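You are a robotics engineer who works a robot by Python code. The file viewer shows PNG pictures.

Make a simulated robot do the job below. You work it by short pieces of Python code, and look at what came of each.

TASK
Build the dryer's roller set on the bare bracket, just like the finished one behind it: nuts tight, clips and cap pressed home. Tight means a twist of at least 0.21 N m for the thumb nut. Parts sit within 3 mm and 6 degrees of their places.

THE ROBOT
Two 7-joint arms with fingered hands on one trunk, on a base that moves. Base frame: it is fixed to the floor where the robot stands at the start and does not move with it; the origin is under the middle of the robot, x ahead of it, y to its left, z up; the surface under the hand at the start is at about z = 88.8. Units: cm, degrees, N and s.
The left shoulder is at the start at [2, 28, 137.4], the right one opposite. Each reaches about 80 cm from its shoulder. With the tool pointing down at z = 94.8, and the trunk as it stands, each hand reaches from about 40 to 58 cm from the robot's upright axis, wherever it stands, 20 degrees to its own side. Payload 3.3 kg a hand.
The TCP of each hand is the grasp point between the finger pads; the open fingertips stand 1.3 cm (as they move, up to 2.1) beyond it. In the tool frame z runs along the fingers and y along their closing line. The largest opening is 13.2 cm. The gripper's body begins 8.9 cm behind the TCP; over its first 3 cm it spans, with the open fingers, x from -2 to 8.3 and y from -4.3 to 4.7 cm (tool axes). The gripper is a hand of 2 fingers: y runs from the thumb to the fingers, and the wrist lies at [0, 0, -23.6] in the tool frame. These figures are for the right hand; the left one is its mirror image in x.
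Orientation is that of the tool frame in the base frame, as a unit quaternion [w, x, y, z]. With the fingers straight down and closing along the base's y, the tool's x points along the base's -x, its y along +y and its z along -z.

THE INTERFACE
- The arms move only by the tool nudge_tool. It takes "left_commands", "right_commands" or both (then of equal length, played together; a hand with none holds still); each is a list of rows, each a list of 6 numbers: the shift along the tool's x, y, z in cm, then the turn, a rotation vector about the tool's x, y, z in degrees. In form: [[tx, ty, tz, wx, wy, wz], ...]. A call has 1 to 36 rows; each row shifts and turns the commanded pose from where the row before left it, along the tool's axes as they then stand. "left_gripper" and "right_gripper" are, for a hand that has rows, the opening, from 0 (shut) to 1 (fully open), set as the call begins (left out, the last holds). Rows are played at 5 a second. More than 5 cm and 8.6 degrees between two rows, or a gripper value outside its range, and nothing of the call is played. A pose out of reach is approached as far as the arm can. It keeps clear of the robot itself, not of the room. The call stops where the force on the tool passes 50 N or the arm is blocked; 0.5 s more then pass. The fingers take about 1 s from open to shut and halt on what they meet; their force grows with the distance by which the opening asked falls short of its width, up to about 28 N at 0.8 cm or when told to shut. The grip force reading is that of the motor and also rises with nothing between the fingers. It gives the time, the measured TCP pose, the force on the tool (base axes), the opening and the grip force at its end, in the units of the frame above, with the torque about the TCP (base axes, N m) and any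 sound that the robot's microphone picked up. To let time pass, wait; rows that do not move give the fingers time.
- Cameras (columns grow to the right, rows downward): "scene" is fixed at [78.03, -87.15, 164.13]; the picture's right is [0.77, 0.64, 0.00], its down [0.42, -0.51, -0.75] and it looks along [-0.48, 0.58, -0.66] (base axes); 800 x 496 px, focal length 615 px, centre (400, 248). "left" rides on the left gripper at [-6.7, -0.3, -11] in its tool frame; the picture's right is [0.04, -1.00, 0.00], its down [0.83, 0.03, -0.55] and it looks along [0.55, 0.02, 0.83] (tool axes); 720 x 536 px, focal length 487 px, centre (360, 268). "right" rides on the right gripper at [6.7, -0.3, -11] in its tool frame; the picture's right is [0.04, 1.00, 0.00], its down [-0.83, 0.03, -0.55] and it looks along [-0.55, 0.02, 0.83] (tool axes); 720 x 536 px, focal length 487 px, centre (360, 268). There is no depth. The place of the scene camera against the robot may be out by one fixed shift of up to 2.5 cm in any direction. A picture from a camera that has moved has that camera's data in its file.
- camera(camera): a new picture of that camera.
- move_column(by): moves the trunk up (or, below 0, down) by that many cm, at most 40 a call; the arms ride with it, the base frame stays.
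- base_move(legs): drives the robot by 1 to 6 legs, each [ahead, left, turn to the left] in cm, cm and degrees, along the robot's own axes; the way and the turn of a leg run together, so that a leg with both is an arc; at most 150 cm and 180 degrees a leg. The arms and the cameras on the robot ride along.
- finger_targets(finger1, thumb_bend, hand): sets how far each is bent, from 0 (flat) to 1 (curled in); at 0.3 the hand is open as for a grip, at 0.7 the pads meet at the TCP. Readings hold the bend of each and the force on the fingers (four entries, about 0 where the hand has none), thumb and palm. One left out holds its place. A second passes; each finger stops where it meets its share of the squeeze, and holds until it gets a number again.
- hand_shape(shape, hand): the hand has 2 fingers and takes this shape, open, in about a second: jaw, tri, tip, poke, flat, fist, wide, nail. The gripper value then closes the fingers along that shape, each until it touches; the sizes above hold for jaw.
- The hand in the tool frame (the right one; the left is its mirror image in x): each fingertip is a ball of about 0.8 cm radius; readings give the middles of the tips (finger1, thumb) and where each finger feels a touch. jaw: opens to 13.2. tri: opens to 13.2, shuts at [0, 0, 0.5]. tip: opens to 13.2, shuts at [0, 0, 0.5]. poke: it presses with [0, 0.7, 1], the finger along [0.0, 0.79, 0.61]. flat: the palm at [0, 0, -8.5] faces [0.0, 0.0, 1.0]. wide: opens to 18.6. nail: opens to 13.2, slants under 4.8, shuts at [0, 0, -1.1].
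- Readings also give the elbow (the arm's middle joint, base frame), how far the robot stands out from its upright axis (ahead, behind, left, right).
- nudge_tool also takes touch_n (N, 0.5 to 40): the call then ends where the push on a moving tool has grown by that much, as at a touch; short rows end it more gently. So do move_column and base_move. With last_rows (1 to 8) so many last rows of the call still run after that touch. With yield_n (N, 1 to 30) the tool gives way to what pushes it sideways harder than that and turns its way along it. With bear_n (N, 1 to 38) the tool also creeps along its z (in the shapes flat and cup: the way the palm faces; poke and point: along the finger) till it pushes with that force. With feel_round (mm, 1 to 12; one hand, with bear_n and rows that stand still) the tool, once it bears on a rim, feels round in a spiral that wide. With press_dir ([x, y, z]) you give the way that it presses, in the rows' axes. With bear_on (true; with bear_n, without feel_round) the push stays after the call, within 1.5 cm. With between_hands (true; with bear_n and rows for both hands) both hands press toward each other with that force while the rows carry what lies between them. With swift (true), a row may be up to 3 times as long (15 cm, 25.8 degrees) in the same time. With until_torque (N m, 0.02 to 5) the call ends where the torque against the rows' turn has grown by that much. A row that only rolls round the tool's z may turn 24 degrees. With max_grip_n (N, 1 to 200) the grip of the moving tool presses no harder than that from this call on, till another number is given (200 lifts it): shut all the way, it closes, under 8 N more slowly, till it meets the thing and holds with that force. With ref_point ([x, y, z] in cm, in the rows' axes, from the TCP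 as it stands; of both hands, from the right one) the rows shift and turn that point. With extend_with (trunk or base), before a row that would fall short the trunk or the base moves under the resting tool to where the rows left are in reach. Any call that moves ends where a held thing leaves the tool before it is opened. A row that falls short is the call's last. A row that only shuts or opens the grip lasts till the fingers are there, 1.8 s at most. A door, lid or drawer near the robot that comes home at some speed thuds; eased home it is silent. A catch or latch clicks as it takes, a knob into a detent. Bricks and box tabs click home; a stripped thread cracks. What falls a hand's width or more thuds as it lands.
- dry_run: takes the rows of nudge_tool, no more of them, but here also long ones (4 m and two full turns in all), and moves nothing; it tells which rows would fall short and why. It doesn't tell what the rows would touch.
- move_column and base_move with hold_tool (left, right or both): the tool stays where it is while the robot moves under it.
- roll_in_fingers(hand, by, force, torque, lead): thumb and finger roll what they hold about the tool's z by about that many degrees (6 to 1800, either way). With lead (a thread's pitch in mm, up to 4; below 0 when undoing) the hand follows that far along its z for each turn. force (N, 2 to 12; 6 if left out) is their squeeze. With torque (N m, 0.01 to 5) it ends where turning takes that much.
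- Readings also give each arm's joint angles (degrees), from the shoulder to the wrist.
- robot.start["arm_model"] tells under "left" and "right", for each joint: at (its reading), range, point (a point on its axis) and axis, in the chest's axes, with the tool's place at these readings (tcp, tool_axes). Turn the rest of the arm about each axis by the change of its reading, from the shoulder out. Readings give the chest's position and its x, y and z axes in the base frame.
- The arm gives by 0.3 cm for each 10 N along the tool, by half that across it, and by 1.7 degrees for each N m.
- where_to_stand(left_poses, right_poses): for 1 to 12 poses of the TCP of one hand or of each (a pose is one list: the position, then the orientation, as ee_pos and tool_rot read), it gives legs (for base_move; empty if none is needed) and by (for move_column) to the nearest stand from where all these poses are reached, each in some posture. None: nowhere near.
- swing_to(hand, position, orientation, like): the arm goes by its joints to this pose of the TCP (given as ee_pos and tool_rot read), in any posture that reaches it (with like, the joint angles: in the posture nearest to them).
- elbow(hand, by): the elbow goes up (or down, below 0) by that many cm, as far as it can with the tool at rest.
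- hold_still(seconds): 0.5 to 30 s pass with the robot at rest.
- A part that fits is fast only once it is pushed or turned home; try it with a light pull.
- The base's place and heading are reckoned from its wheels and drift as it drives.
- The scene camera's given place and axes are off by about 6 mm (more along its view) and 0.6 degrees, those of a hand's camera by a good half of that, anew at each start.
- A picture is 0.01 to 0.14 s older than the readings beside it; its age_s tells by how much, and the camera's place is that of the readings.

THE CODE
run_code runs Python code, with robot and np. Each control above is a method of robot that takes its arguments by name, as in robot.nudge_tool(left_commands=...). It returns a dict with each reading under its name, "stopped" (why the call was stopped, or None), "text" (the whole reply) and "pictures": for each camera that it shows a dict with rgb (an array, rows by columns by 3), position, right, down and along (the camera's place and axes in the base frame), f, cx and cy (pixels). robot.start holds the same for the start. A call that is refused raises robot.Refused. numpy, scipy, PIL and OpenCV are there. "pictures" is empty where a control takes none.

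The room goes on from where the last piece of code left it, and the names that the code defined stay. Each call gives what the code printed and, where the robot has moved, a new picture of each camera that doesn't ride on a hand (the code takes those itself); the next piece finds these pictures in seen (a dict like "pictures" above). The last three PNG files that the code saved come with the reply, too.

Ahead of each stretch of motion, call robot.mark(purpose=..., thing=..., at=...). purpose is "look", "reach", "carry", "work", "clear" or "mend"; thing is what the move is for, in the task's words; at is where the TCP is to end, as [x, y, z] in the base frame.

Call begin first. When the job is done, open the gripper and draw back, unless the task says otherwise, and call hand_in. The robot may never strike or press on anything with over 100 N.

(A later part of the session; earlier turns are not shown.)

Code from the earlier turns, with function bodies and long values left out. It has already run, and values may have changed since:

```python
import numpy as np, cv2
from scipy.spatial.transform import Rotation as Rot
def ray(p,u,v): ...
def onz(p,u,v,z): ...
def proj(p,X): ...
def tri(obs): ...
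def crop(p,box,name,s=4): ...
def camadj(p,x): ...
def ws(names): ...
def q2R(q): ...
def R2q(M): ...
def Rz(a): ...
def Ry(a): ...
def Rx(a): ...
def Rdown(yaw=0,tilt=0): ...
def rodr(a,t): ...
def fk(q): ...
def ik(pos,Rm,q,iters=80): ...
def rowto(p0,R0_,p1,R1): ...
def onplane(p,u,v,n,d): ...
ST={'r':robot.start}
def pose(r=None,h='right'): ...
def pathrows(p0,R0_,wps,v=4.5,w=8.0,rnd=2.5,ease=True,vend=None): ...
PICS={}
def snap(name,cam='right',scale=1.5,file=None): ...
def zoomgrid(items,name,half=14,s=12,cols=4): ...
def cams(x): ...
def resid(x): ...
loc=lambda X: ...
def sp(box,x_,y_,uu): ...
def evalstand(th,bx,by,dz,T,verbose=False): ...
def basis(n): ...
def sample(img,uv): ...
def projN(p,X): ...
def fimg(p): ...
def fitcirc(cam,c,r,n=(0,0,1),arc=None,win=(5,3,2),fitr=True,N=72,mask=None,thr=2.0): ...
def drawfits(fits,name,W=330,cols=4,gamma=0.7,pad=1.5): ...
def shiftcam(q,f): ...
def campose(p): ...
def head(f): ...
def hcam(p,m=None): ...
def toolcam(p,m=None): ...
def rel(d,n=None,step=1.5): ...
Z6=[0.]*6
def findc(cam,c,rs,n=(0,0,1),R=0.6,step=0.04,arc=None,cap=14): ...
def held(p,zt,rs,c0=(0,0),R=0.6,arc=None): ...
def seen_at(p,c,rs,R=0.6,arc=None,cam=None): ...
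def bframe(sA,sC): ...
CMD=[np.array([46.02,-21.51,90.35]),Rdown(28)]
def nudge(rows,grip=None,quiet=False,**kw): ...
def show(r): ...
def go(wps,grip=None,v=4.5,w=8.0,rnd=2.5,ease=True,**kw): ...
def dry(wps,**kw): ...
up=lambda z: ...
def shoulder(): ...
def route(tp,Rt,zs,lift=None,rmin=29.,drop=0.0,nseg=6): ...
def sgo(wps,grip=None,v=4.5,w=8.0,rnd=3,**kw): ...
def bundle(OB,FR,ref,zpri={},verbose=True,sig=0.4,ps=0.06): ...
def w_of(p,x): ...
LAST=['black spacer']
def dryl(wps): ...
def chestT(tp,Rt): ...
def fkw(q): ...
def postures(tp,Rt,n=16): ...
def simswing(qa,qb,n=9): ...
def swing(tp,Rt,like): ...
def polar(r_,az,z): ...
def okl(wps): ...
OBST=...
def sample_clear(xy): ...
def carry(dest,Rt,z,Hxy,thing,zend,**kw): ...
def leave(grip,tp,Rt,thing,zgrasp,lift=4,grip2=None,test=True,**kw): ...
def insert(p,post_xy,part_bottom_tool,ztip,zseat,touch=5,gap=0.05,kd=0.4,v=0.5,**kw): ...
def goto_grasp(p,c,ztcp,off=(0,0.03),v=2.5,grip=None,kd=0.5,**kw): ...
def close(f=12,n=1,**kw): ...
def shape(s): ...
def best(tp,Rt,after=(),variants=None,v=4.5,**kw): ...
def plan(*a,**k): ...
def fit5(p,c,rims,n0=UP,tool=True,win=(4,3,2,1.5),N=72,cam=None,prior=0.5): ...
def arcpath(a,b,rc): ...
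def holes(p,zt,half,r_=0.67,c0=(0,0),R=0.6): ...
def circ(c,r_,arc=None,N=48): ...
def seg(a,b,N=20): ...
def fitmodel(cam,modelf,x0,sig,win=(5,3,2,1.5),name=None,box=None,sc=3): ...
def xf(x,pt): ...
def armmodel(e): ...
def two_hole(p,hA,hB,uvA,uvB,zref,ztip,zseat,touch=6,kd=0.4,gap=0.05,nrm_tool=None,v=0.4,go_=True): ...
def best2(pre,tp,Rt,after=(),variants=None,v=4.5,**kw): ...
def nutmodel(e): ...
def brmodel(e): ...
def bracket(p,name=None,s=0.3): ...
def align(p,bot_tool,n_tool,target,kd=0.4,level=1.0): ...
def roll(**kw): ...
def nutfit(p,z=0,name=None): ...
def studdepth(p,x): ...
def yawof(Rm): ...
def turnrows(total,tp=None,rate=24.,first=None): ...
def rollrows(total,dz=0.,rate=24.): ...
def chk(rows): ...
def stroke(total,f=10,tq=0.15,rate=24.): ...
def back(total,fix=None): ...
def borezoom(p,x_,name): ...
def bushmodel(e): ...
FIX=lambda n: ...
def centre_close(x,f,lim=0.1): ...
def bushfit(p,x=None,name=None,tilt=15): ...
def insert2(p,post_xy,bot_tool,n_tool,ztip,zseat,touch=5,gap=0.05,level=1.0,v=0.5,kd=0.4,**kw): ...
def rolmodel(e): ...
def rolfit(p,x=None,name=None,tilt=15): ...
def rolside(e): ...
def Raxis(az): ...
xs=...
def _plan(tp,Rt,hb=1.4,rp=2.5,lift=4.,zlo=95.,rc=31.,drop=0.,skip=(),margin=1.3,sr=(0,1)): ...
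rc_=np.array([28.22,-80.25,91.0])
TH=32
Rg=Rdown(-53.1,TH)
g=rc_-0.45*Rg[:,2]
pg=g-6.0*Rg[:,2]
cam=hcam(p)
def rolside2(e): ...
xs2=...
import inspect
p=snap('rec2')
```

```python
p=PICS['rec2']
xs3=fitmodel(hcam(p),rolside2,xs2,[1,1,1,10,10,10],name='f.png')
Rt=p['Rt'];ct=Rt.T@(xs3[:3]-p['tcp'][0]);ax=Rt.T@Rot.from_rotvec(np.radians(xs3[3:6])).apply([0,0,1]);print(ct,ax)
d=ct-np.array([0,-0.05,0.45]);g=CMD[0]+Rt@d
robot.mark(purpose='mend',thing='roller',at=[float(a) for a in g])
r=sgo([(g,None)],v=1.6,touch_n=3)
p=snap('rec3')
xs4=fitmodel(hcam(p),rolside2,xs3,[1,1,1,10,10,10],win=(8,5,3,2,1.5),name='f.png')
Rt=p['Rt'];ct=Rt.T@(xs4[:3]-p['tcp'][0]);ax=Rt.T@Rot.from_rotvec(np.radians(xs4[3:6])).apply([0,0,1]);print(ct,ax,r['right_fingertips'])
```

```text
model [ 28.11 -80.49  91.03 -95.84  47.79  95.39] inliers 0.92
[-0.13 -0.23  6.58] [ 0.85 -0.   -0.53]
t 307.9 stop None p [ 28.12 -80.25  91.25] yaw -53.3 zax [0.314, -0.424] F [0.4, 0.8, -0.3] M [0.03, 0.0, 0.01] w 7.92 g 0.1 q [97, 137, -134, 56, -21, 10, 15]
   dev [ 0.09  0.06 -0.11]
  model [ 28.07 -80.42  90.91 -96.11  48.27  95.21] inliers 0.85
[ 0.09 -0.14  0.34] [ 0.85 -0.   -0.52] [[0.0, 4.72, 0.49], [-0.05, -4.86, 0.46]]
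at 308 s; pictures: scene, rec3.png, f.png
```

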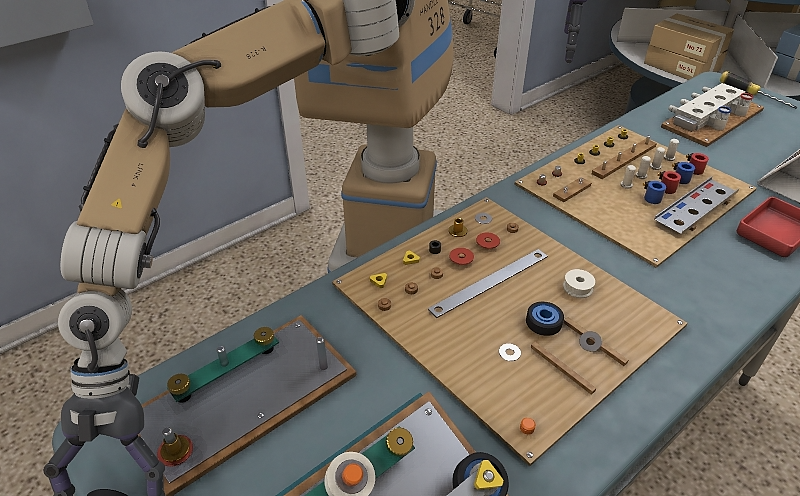

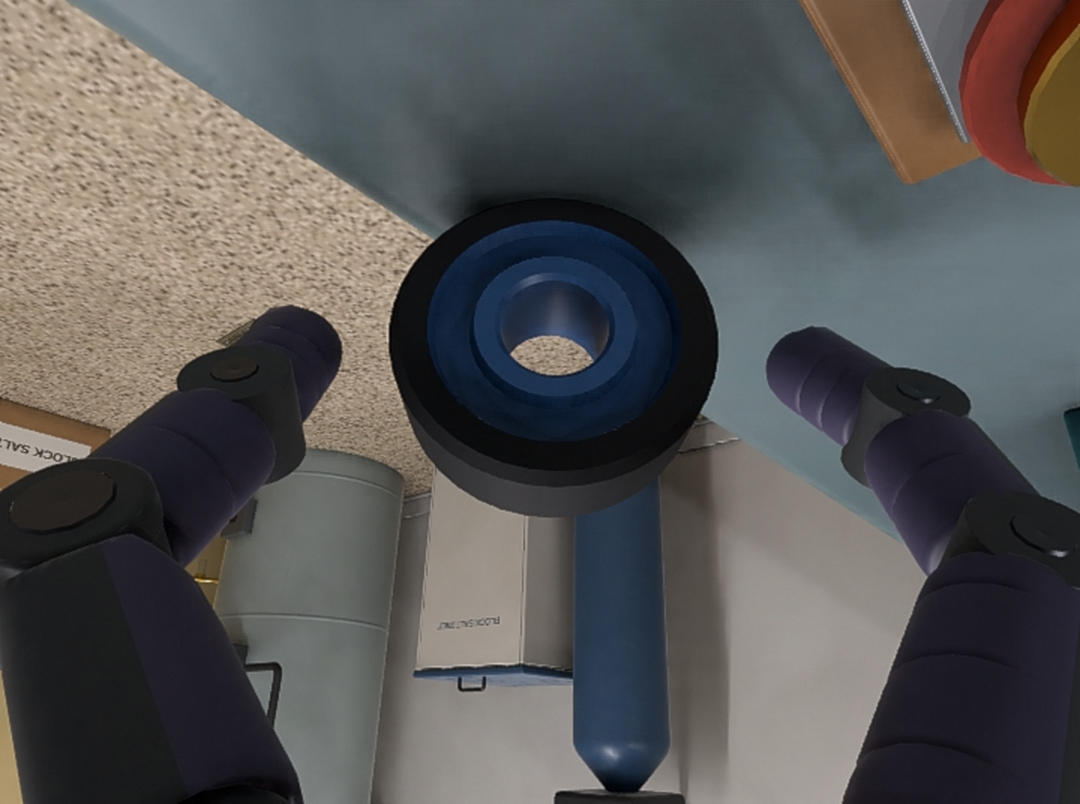

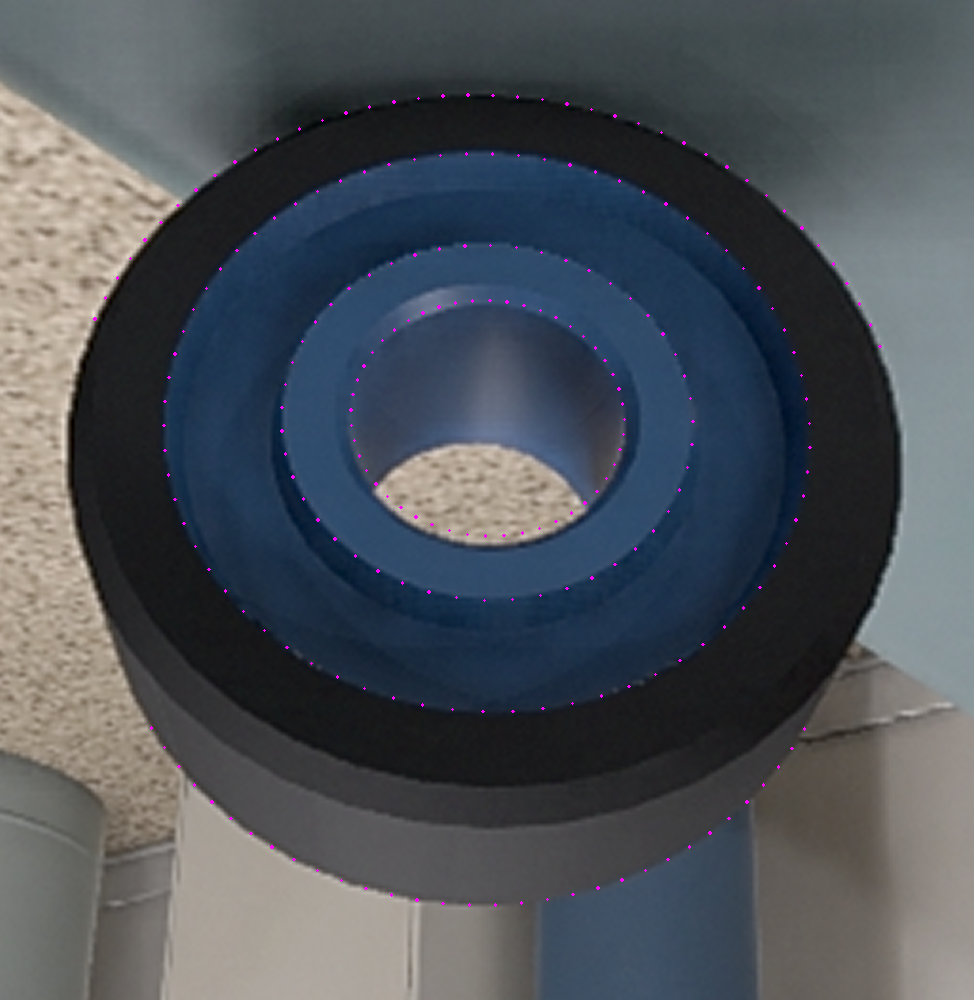

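```python
r=close(15)
p=snap('rec4')
xs5=fitmodel(hcam(p),rolside2,xs4,[1,1,1,10,10,10],win=(8,5,3,2,1.5),name='f.png')
Rt=p['Rt'];ct=Rt.T@(xs5[:3]-p['tcp'][0]);ax=Rt.T@Rot.from_rotvec(np.radians(xs5[3:6])).apply([0,0,1]);print(ct,ax)
```

```text
t 309.8 stop None p [ 28.16 -80.24  91.23] yaw -53.2 zax [0.316, -0.425] F [-0.8, 0.0, -1.0] M [-0.02, 0.0, -0.02] w 5.15 g 14.8 q [97, 137, -134, 56, -21, 10, 15]
   dev [ 0.11  0.05 -0.1 ]
   tips [[0.03, 3.28, 0.53], [0.0, -3.35, 0.5]] [14.1, 0.0, 0.0, 0.0, 14.1, 0.0]
  model [ 28.14 -80.38  90.91 -96.41  48.92  94.99] inliers 0.84
[ 0.09 -0.1   0.33] [ 0.86 -0.   -0.51]
at 310 s; pictures: scene, rec4.png, f.png
```

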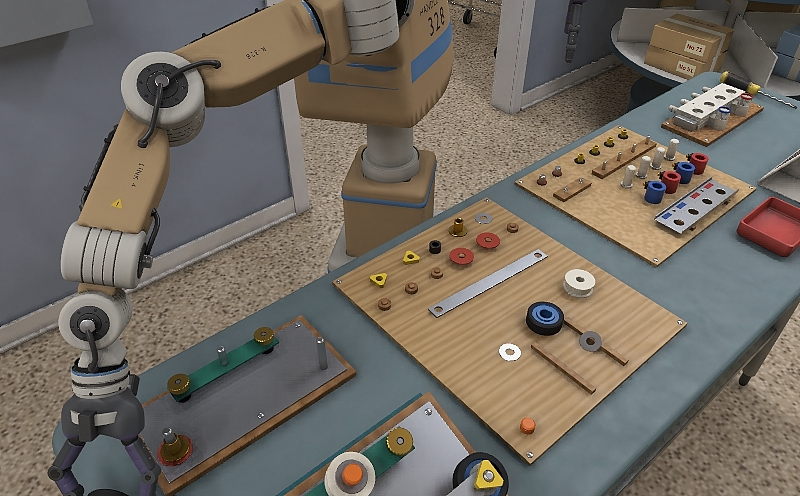

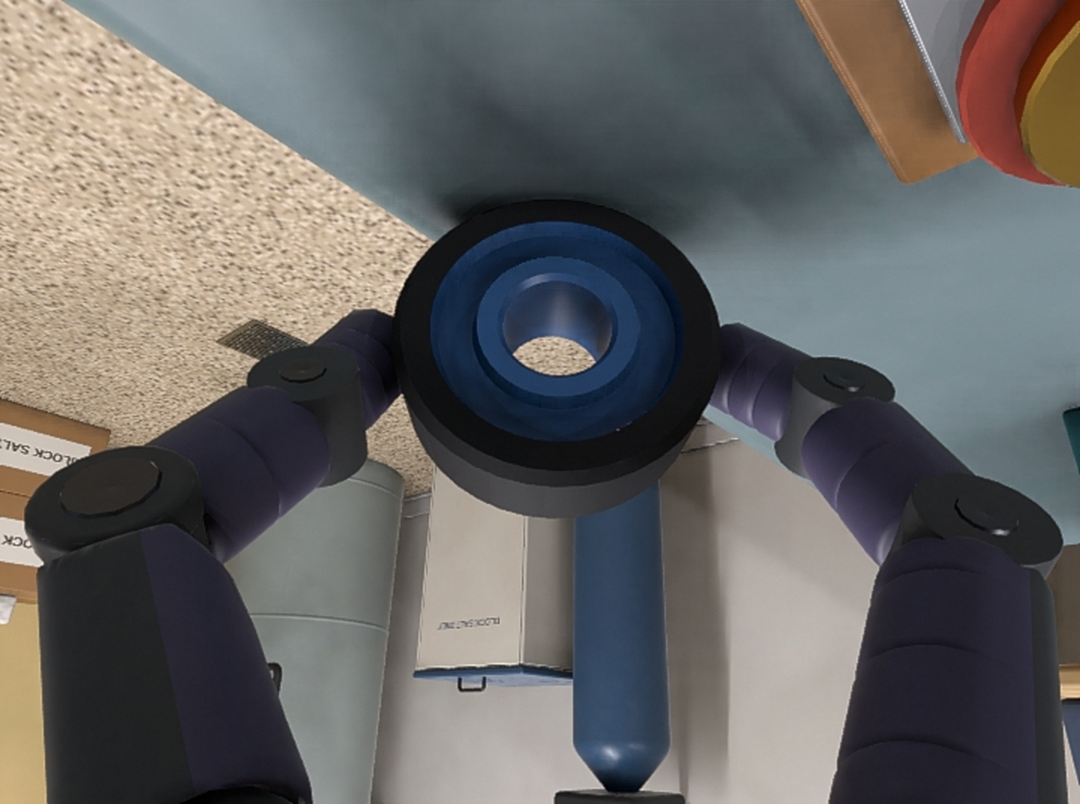

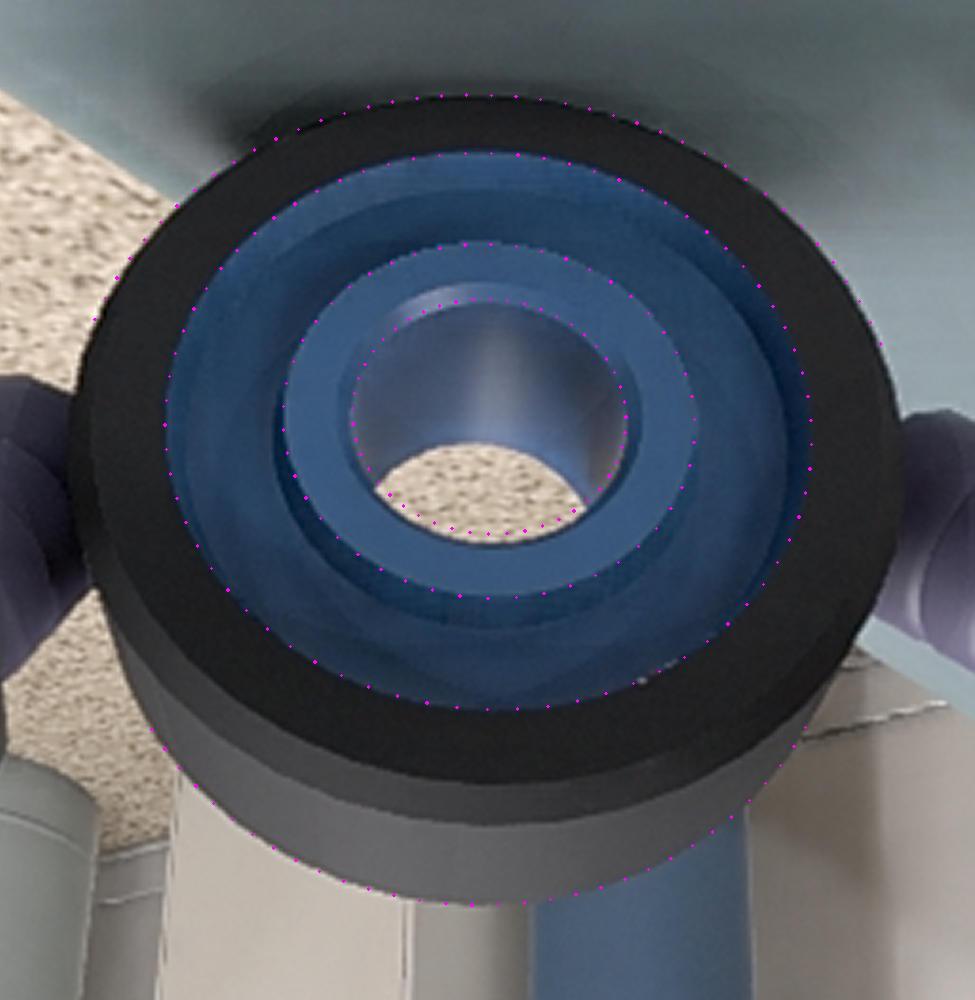

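```python
RC_T=ct.copy();RA_T=ax.copy();th=np.degrees(np.arctan2(-ax[2],ax[0]));print(th)
g=CMD[0].copy();post=np.array([28.33,-70.7])
for yaw in (80,70,60,90):
    Rp=Rdown(yaw,th-90);print(Rp@ax)
    tp=np.r_[post,100.2]-Rp@ct
    W=[(g+[-0.3,0.8,5],None),(g+[-0.3,2.5,9.3],None),([28.8,-71.5,101.8],Rdown(-25,13)),([29,-69,101.8],Rdown((yaw-53)/2+5,-18)),(tp,Rp)]
    rows=pathrows(CMD[0],CMD[1],W,v=3.0,w=8,rnd=2.5)
    ex=[rowto(tp,Rp,tp-[0,0,7.4],Rp)]
    t=robot.dry_run(right_commands=rows+ex)['text'];print(yaw,len(rows),t[:300])
```

```text
30.850673831323896
[ 0. -0.  1.]
80 25 every row is in reach
right fingertips at the last pose, as now bent (base frame): [[25.0, -70.3, 92.6], [31.6, -71.3, 92.7]]
[ 0. -0.  1.]
70 24 every row is in reach
right fingertips at the last pose, as now bent (base frame): [[25.1, -69.7, 92.6], [31.5, -71.9, 92.7]]
[ 0. -0.  1.]
60 23 every row is in reach
right fingertips at the last pose, as now bent (base frame): [[25.4, -69.2, 92.6], [31.2, -72.4, 92.7]]
[ 0. -0.  1.]
90 26 every row is in reach
right fingertips at the last pose, as now bent (base frame): [[25.0, -70.9, 92.6], [31.7, -70.8, 92.6]]
at 310 s; pictures: scene
```

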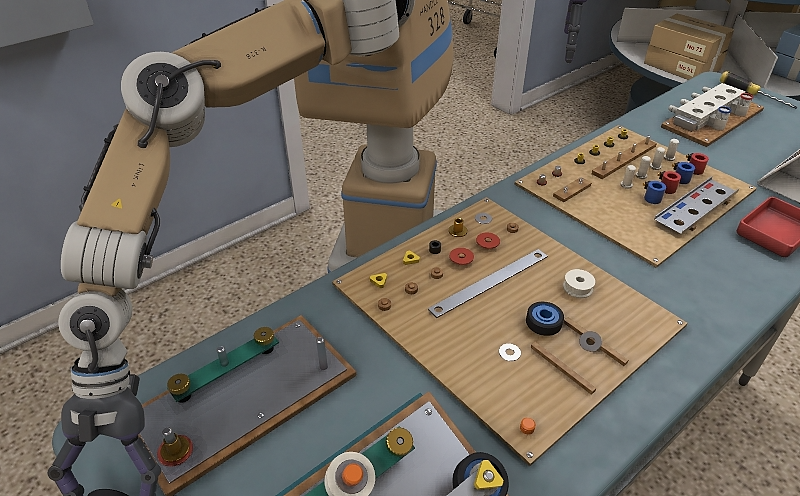

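```python
def yawof(Rm): return np.degrees(np.arctan2(-Rm[0,1],Rm[1,1]))
for k in ['sp2h','stL1','sp3h','stR1','sp4h','pR1','red1h','red1d','red1g','pR3','armh','arm1','nutBh','nut1','nutAh','nutL1','bushBh','pR5','rolBh','pR7']:
    t,Rm=PICS[k]['tcp'];print(k,t,'yaw %.0f'%yawof(Rm),Rm[:,2])
```

```text
sp2h [ 46.5  -21.42  93.51] yaw 28 [ 0.  0. -1.]
stL1 [ 23.47 -51.43  98.03] yaw 28 [-0.01 -0.   -1.  ]
sp3h [ 47.77 -14.39  93.42] yaw 10 [ 0. -0. -1.]
stR1 [ 21.18 -64.41  97.87] yaw 10 [ 0.  0. -1.]
sp4h [ 63.51 -14.49  94.26] yaw 72 [-0.  0. -1.]
pR1 [ 28.5  -70.91 100.74] yaw 15 [ 0. -0. -1.]
red1h [37.45 -1.3  94.01] yaw 60 [-0.  0. -1.]
red1d [37.06 -1.3  89.24] yaw 60 [-0.01  0.   -1.  ]
red1g [36.96 -1.34 89.14] yaw 60 [-0.  0. -1.]
pR3 [ 28.49 -70.71  97.63] yaw 15 [ 0.01 -0.01 -1.  ]
armh [ 51.11 -35.1   96.3 ] yaw 79 [-0.01  0.01 -1.  ]
arm1 [ 22.23 -58.01  98.08] yaw -11 [-0.  0. -1.]
nutBh [ 59.77 -31.53  94.43] yaw 60 [-0.  0. -1.]
nut1 [ 20.85 -64.25  97.81] yaw 35 [-0. -0. -1.]
nutAh [ 37.69 -33.34  93.4 ] yaw 59 [-0. -0. -1.]
nutL1 [ 23.66 -51.18  95.22] yaw 100 [-0. -0. -1.]
bushBh [ 47.23 -28.53  94.46] yaw 25 [ 0. -0. -1.]
pR5 [ 28.09 -70.59  98.64] yaw 25 [ 0. -0. -1.]
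rolBh [64.51 -8.61 94.11] yaw 30 [-0.  0. -1.]
pR7 [ 28.22 -70.54  98.73] yaw 5 [-0.    0.01 -1.  ]
at 310 s; pictures: none, as the robot has not moved
```

```python
def longrows(p,Rm,wps):
    rows=[]
    for q,Rn in wps:
        Rn=Rm if Rn is None else Rn;rows.append([float(a) for a in rowto(p,Rm,np.array(q,float),Rn)]);p,Rm=np.array(q,float),Rn
    return rows
for yaw in (50,60,70,80):
  for yb in (20,45):
    Rp=Rdown(yaw,th-90);tp=np.r_[post,100.2]-Rp@ct
    W=[(g+[-0.3,2.5,9.3],None),([28.8,-71.5,101.8],Rdown(-25,13)),([29,-69,101.8],Rdown((yaw-53)/2+5,-18)),(tp,Rp),(tp-[0,0,7.4],Rp),(tp-[0,0,2],Rp),([36,-58,98],Rdown(yb,0)),([43,-42,95],None),([48,-25,95],None),([44,-10,95],None),([36,-8,93],Rdown(60,0)),([62,-14,91],None)]
    t=robot.dry_run(right_commands=longrows(*CMD,W))['text'];print(yaw,yb,t[:200].replace('\n',' '))
```

```text
50 20 every row is in reach right fingertips at the last pose, as now bent (base frame): [[59.1, -12.4, 90.4], [64.9, -15.7, 90.6]]
50 45 every row is in reach right fingertips at the last pose, as now bent (base frame): [[59.1, -12.4, 90.4], [64.9, -15.7, 90.6]]
60 20 every row is in reach right fingertips at the last pose, as now bent (base frame): [[59.1, -12.4, 90.4], [64.9, -15.7, 90.6]]
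60 45 every row is in reach right fingertips at the last pose, as now bent (base frame): [[59.1, -12.4, 90.4], [64.9, -15.7, 90.6]]
70 20 every row is in reach right fingertips at the last pose, as now bent (base frame): [[59.1, -12.4, 90.4], [64.9, -15.7, 90.6]]
70 45 every row is in reach right fingertips at the last pose, as now bent (base frame): [[59.1, -12.4, 90.4], [64.9, -15.7, 90.6]]
80 20 every row is in reach right fingertips at the last pose, as now bent (base frame): [[59.1, -12.4, 90.4], [64.9, -15.7, 90.6]]
80 45 every row is in reach right fingertips at the last pose, as now bent (base frame): [[59.1, -12.4, 90.4], [64.9, -15.7, 90.6]]
at 310 s; pictures: scene
```

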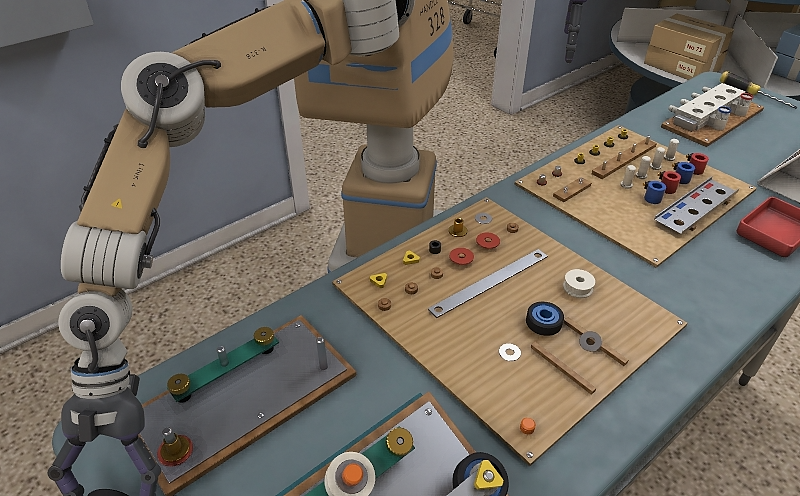

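```python
yaw=70;Rp=Rdown(yaw,th-90);tp=np.r_[post,100.2]-Rp@ct
W=[(g+[-0.3,0.8,5],None),(g+[-0.3,2.5,9.3],None),([28.8,-71.5,101.8],Rdown(-25,13)),([29,-69.5,101.8],Rdown((yaw-53)/2+5,-18)),(tp,Rp)]
robot.mark(purpose='mend',thing='roller',at=[float(tp[0]),float(tp[1]),93.0])
r=sgo(W,v=3.0,w=8,rnd=2.5)
p=snap('pR8');print(r['right_elbow'] if 'right_elbow' in r else [k for k in r])
```

```text
t 315.0 stop None p [ 28.28 -70.52 100.28] yaw 70.1 zax [-0.293, -0.809] F [-0.4, -0.3, -0.4] M [0.02, -0.02, 0.04] w 5.11 g 15.6 q [-5, 104, -73, 102, -64, -32, -23]
   dev [-0.07 -0.16 -0.01]
[34.72, -47.77, 136.36]
at 315 s; pictures: scene, pR8.png
```

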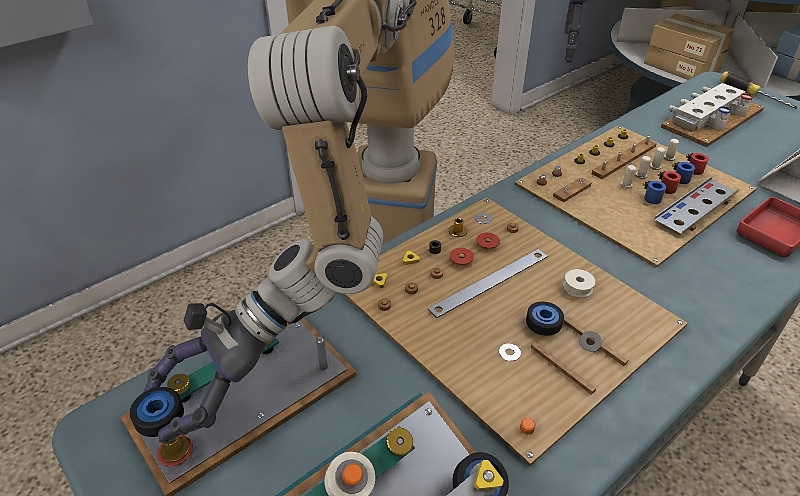

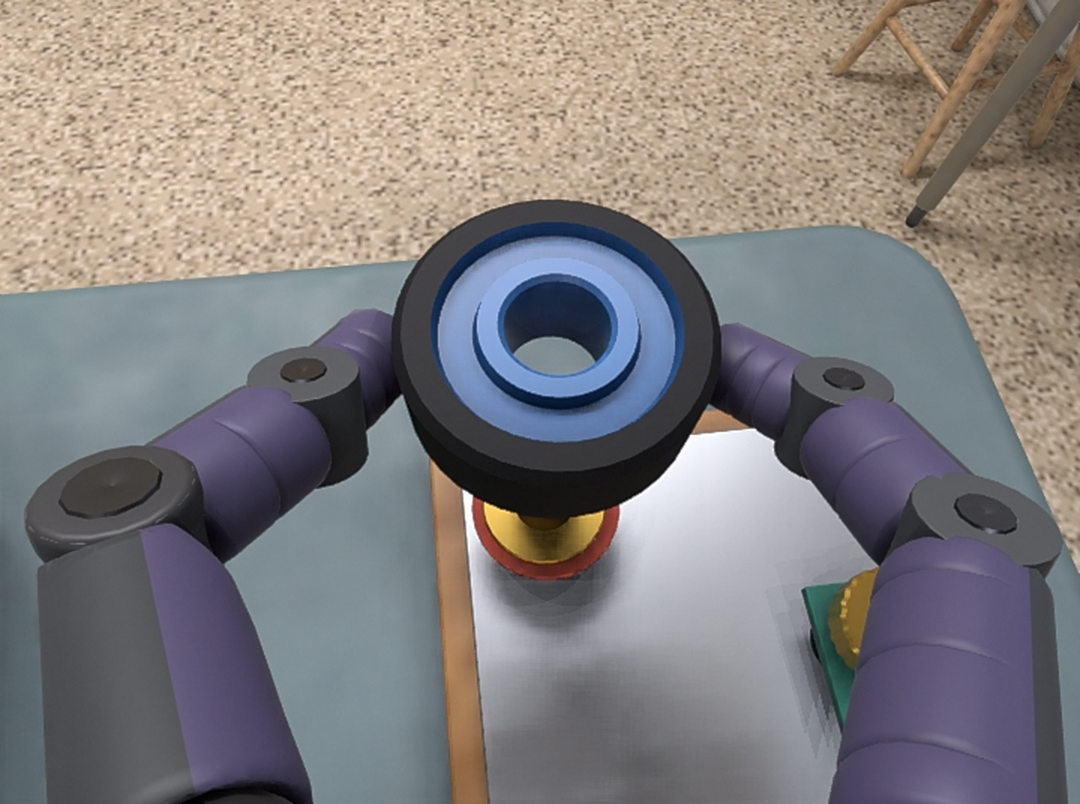

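```python
p=PICS['pR8'];cam=hcam(p);Rt=p['Rt']
p4=PICS['rec4'];Rrel=p4['Rt'].T@Rot.from_rotvec(np.radians(xs5[3:6])).as_matrix()
x0=[*w_of(p,RC_T),*np.degrees(Rot.from_matrix(Rt@Rrel).as_rotvec())]
def rolside3(e):
    h=1.085
    return [circ([0,0,h-.03],1.03),circ([0,0,h-.03],1.4,(0,100)),circ([0,0,h],2.19,N=72),circ([0,0,h-.15],2.86,(0,75),96),circ([0,0,-h+.15],2.86,(180,60),96)]
xs6=fitmodel(cam,rolside3,x0,[1,1,1,10,10,10],name='f.png')
ct=Rt.T@(xs6[:3]-p['tcp'][0]);axw=Rot.from_rotvec(np.radians(xs6[3:6])).apply([0,0,1]);ax=Rt.T@axw;print(ct,ax,axw)
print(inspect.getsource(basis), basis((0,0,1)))
F=[fitcirc(cam,[28.33,-70.7,91.85],1.76,arc=(70,80),win=(6,3,2),fitr=False),fitcirc(cam,[28.33,-70.7,91.85],1.76,arc=(70,80),win=(6,3,2)),fitcirc(cam,[28.33,-70.7,91.3],2.2,arc=(70,85),win=(6,3,2),fitr=False),fitcirc(cam,[28.33,-70.7,91.85],0.86,arc=(70,60),win=(4,3,2),fitr=False)]
for f in F: print(f['c'],f['r'],f['n'])
drawfits([('a',F[0]),('b',F[1]),('c',F[2]),('d',F[3])],'g.png',W=500,cols=2)
```

```text
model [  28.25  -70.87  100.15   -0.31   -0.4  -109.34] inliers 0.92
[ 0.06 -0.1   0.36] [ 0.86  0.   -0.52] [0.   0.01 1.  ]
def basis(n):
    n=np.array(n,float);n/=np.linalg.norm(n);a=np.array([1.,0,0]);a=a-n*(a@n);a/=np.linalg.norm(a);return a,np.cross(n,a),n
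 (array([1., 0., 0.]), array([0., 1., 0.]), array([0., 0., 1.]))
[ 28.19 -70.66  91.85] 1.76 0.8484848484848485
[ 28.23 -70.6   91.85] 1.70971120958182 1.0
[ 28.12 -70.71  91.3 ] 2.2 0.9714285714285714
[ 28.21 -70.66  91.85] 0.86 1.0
at 315 s; pictures: f.png, g.png
```

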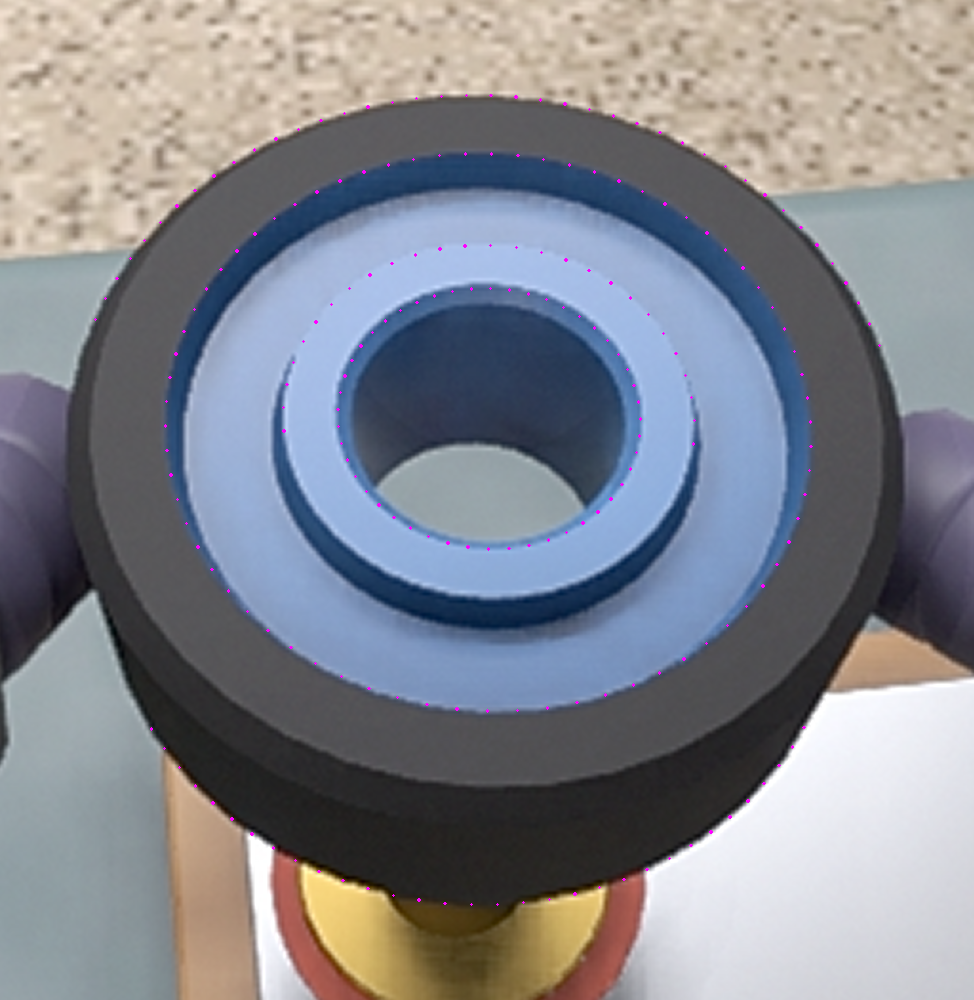

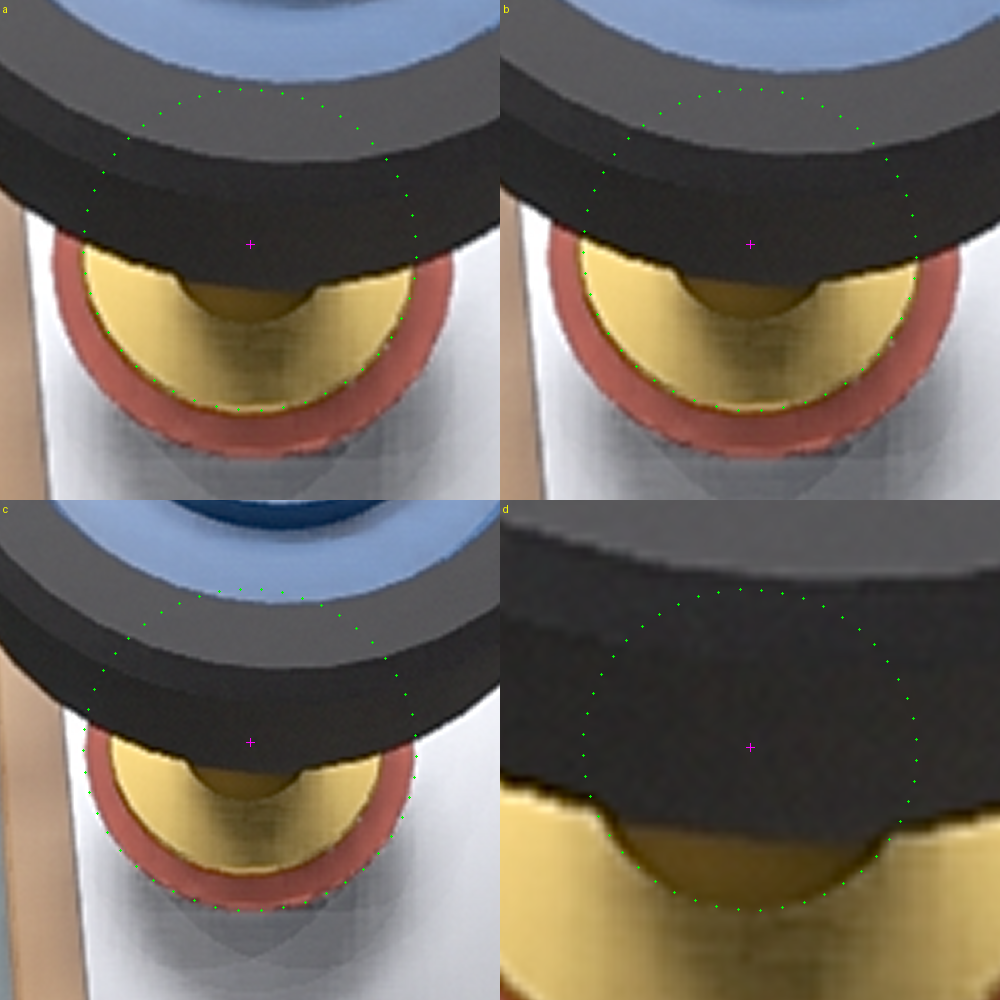

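```python
bt=ct-1.085*ax
r=insert2(p,[28.2,-70.64],bt,ax,95.78,91.85,touch=5,gap=0.08,v=0.5)
p=snap('pR9');print('roller bottom',w_of(p,bt))
```

```text
align shift [-0.05  0.23 -2.79] turn [ 0.43 -0.02  0.  ]
t 318.4 stop None p [ 28.32 -70.16  93.06] yaw 70.2 zax [-0.289, -0.806] F [-2.7, -1.8, 0.6] M [0.01, 0.01, -0.05] w 5.11 g 15.0 q [-5, 90, -71, 89, -64, -35, -26]
   dev [ 0.06  0.06 -0.09]
roller bottom [ 28.3  -70.51  91.85]
at 318 s; pictures: scene, pR9.png
```

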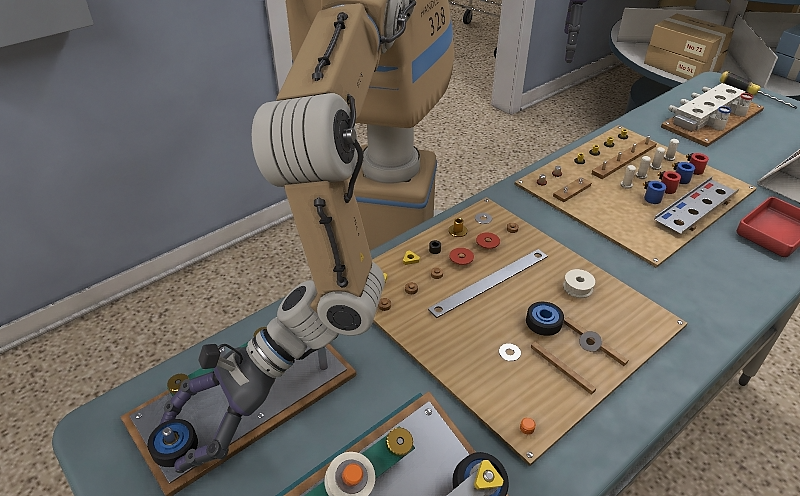

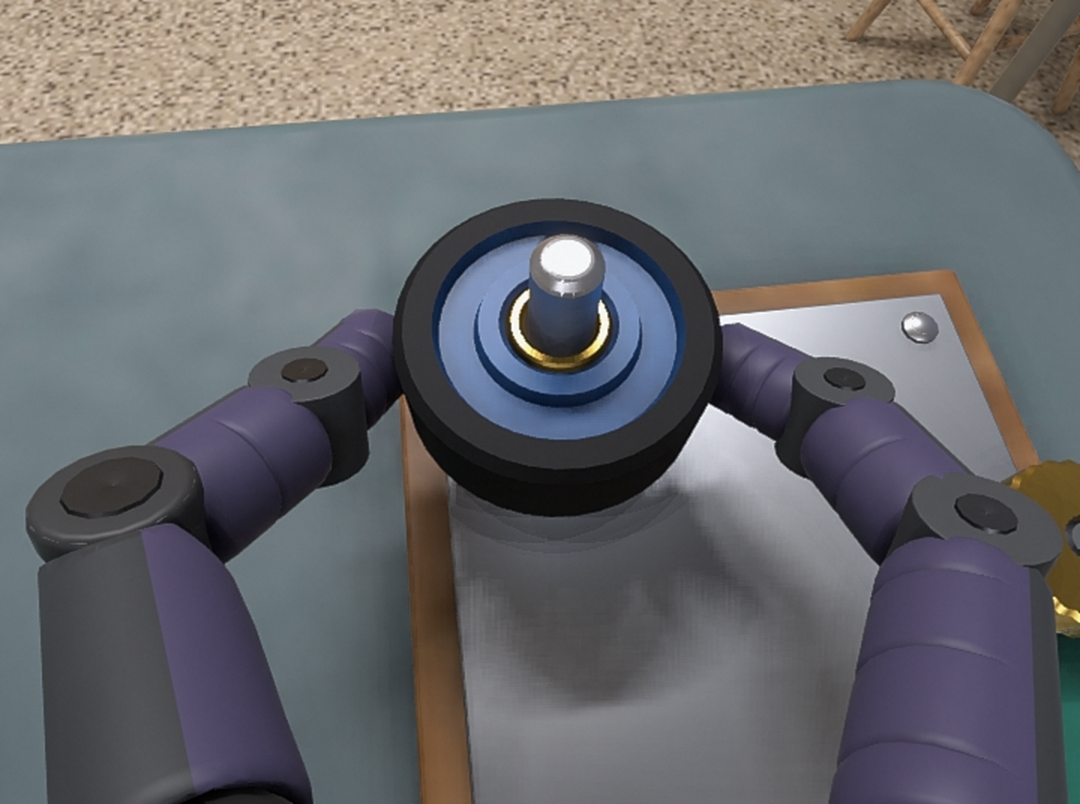

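```python
OBST['postR']=[28.3,-70.6,2.9,95.78]
P0=CMD[0].copy();c=np.array([36.07,-7.94]);Rg=Rdown(60)
def tryW(W,after,v=4.5):
    rows=pathrows(CMD[0],CMD[1],W,v,8,2.5);ex=longrows(np.array(W[-1][0],float),[w[1] for w in W if w[1] is not None][-1] if any(w[1] is not None for w in W) else CMD[1],after)
    t=robot.dry_run(right_commands=rows+ex)['text'].split('\n')[0];print(len(rows),t[:160]);return rows if t.startswith('every') else None
aft=[(np.r_[c,90.3],None),(np.r_[c,94],None),([46,-20,95],Rdown(40)),([42,-42,96],Rdown(20)),([22,-57.6,98],Rdown(10)),([22,-57.6,92.5],None)]
Ws={}
for k,mid in enumerate(([([42,-42,96.5],Rdown(48,0)),([42,-24,94.5],Rdown(54,0))],[([43,-42,96.5],Rdown(48,0)),([45,-24,94.5],Rdown(54,0)),([41,-13,94],Rdown(58))],[([43,-42,96.5],Rdown(48,0)),([48,-25,95],Rdown(54,0)),([44,-12,94.3],Rdown(58))])):
    W=[(P0+[0.8,2,5],None),([38,-57,98.5],Rdown(45,-12))]+mid+[(np.r_[c,94],Rg)];Ws[k]=tryW(W,aft)
```

```text
21 every row is in reach
21 every row is in reach
22 every row is in reach
at 318 s; pictures: scene
```

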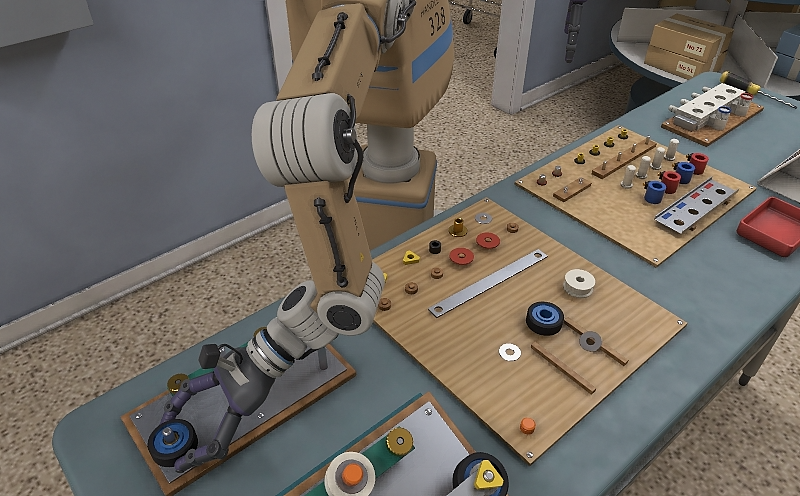

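```python
robot.mark(purpose='clear',thing='roller',at=[float(a) for a in P0+[0.8,2,5]])
nudge([Z6],0.56,quiet=True)
robot.mark(purpose='reach',thing='red washer',at=[36.07,-7.94,90.3]);LAST[0]='red washer'
W=[(P0+[0.8,2,5],None),([38,-57,98.5],Rdown(45,-12)),([43,-42,96.5],Rdown(48,0)),([45,-24,94.5],Rdown(54,0)),([41,-13,94],Rdown(58)),(np.r_[c,93.6],Rg)]
r=sgo(W,v=4.5,rnd=2.5)
p=snap('red2h')
F=seen_at(p,[*c,89.68],[(2.2,0,None),(0.72,0,None)])
for f in F: print(f['c'],f['r'],f['n'])
drawfits([('red2',F)],'f.png',W=600)
```

```text
t 325.2 stop None p [36.2  -7.95 93.62] yaw 59.8 zax [0.004, 0.0] F [0.5, 0.0, -0.3] M [0.02, 0.01, -0.01] w 7.34 g 0.0 q [88, 32, -113, 136, -74, -19, 70]
   dev [ 0.13 -0.01  0.02]
[36.04 -7.88 89.68] 2.2158206676077725 0.9722222222222222
[36.04 -7.89 89.68] 0.6546888790605309 0.9305555555555556
at 325 s; pictures: scene, red2h.png, f.png
```

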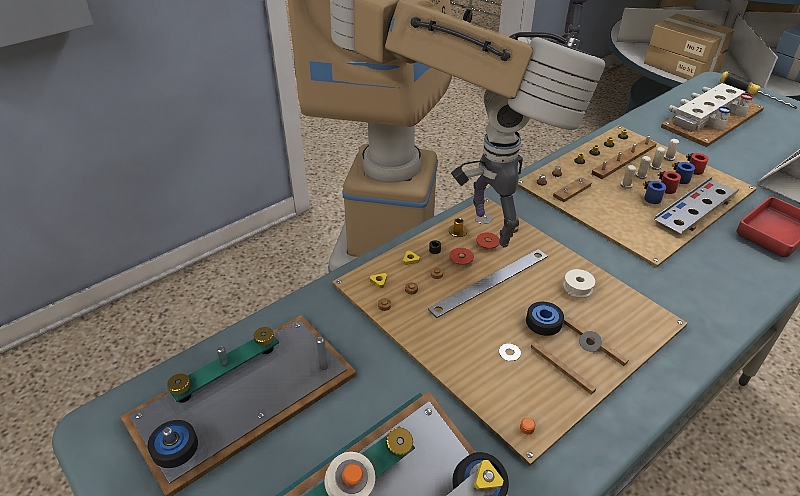

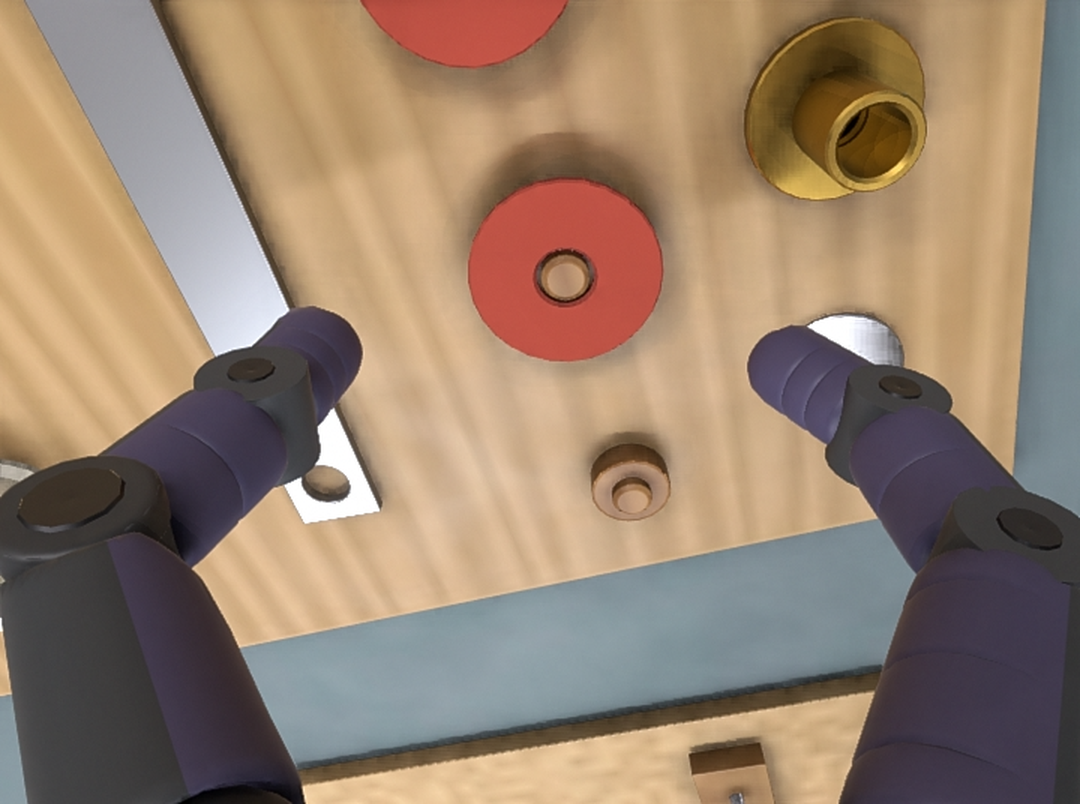

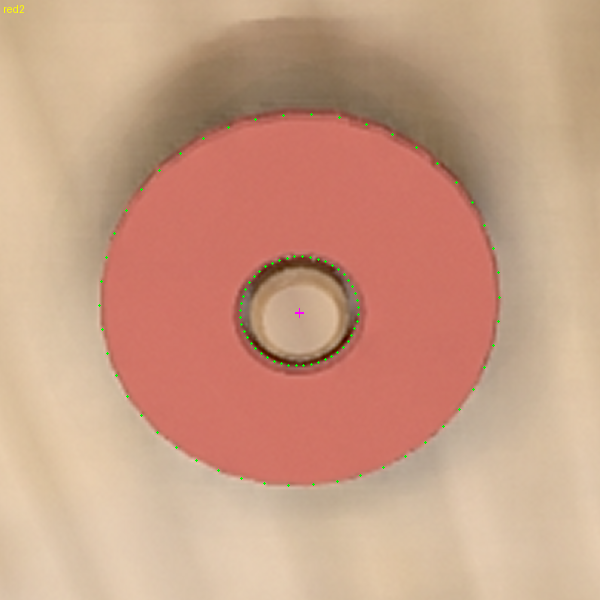

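```python
r=goto_grasp(p,F[0]['c'],90.24,off=(0,-0.04),grip=0.43,v=1.5)
p=snap('red2d',scale=0);Fh=held(p,p['tcp'][0][2]-89.68,[(2.2,0,(180,65)),(0.68,0,None)])
```

```text
grasp correction [-0.14  0.09 -3.36]
t 326.5 stop None p [35.97 -8.   90.32] yaw 59.8 zax [0.004, 0.0] F [0.7, -0.9, -0.5] M [0.01, -0.02, -0.01] w 5.63 g 0.0 q [85, 30, -118, 131, -69, -24, 66]
   dev [ 0.01 -0.15  0.08]
  held rim [ 0.   -0.03  0.64] r 2.207 n 1.00
  held rim [ 0.03 -0.03  0.64] r 0.651 n 0.96
at 326 s; pictures: scene
```

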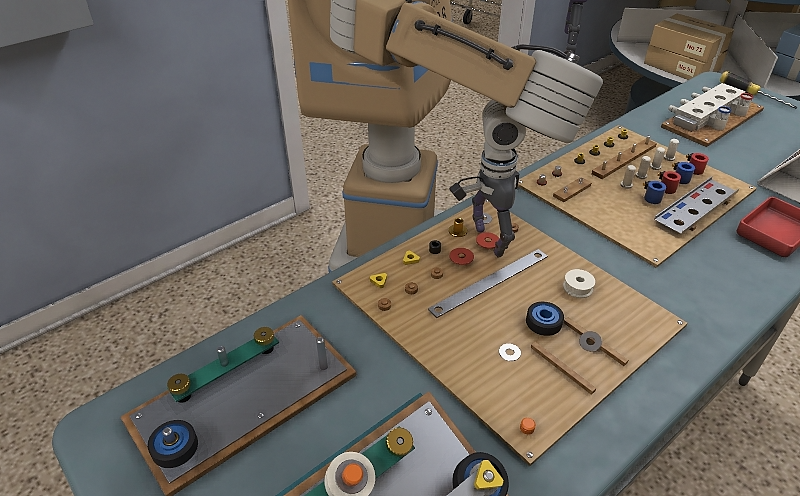

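```python
r=nudge([[0,0,0.17,0,0,0],Z6],grip=0,max_grip_n=10)
if r['right_grasp_force']<4: r=nudge([Z6]*2)
print(r['right_fingertips'],r['right_finger forces'])
p=snap('red2g');c5,n5,Fs=fit5(p,[0,-0.03,p['tcp'][0][2]-89.68],[(2.2,0,(180,65)),(2.2,-0.3,(0,60)),(0.66,-0.05,None)]);drawfits([('r',Fs)],'f.png',W=600)
```

```text
t 327.3 stop None p [36.1  -7.97 90.23] yaw 59.8 zax [0.002, 0.001] F [0.3, 0.4, 2.2] M [0.04, 0.04, 0.06] w 4.13 g 1.6 q [84, 30, -118, 131, -69, -24, 66]
   dev [ 0.14 -0.08  0.14]
t 328.2 stop None p [36.06 -7.96 90.22] yaw 59.8 zax [0.002, 0.001] F [2.5, 1.0, 0.6] M [-0.02, -0.01, 0.0] w 3.78 g 7.8 q [84, 30, -118, 131, -69, -24, 66]
   dev [ 0.06 -0.05  0.09]
[[0.01, 2.82, 0.55], [-0.06, -2.7, 0.51]] [4.9, 0.0, 0.1, 0.0, 5.8, 0.1]
  fit5 c [0.02 0.03 0.64] tilt toward x,y (deg) [0.8 0.1] inliers 0.81
at 328 s; pictures: scene, red2g.png, f.png
```

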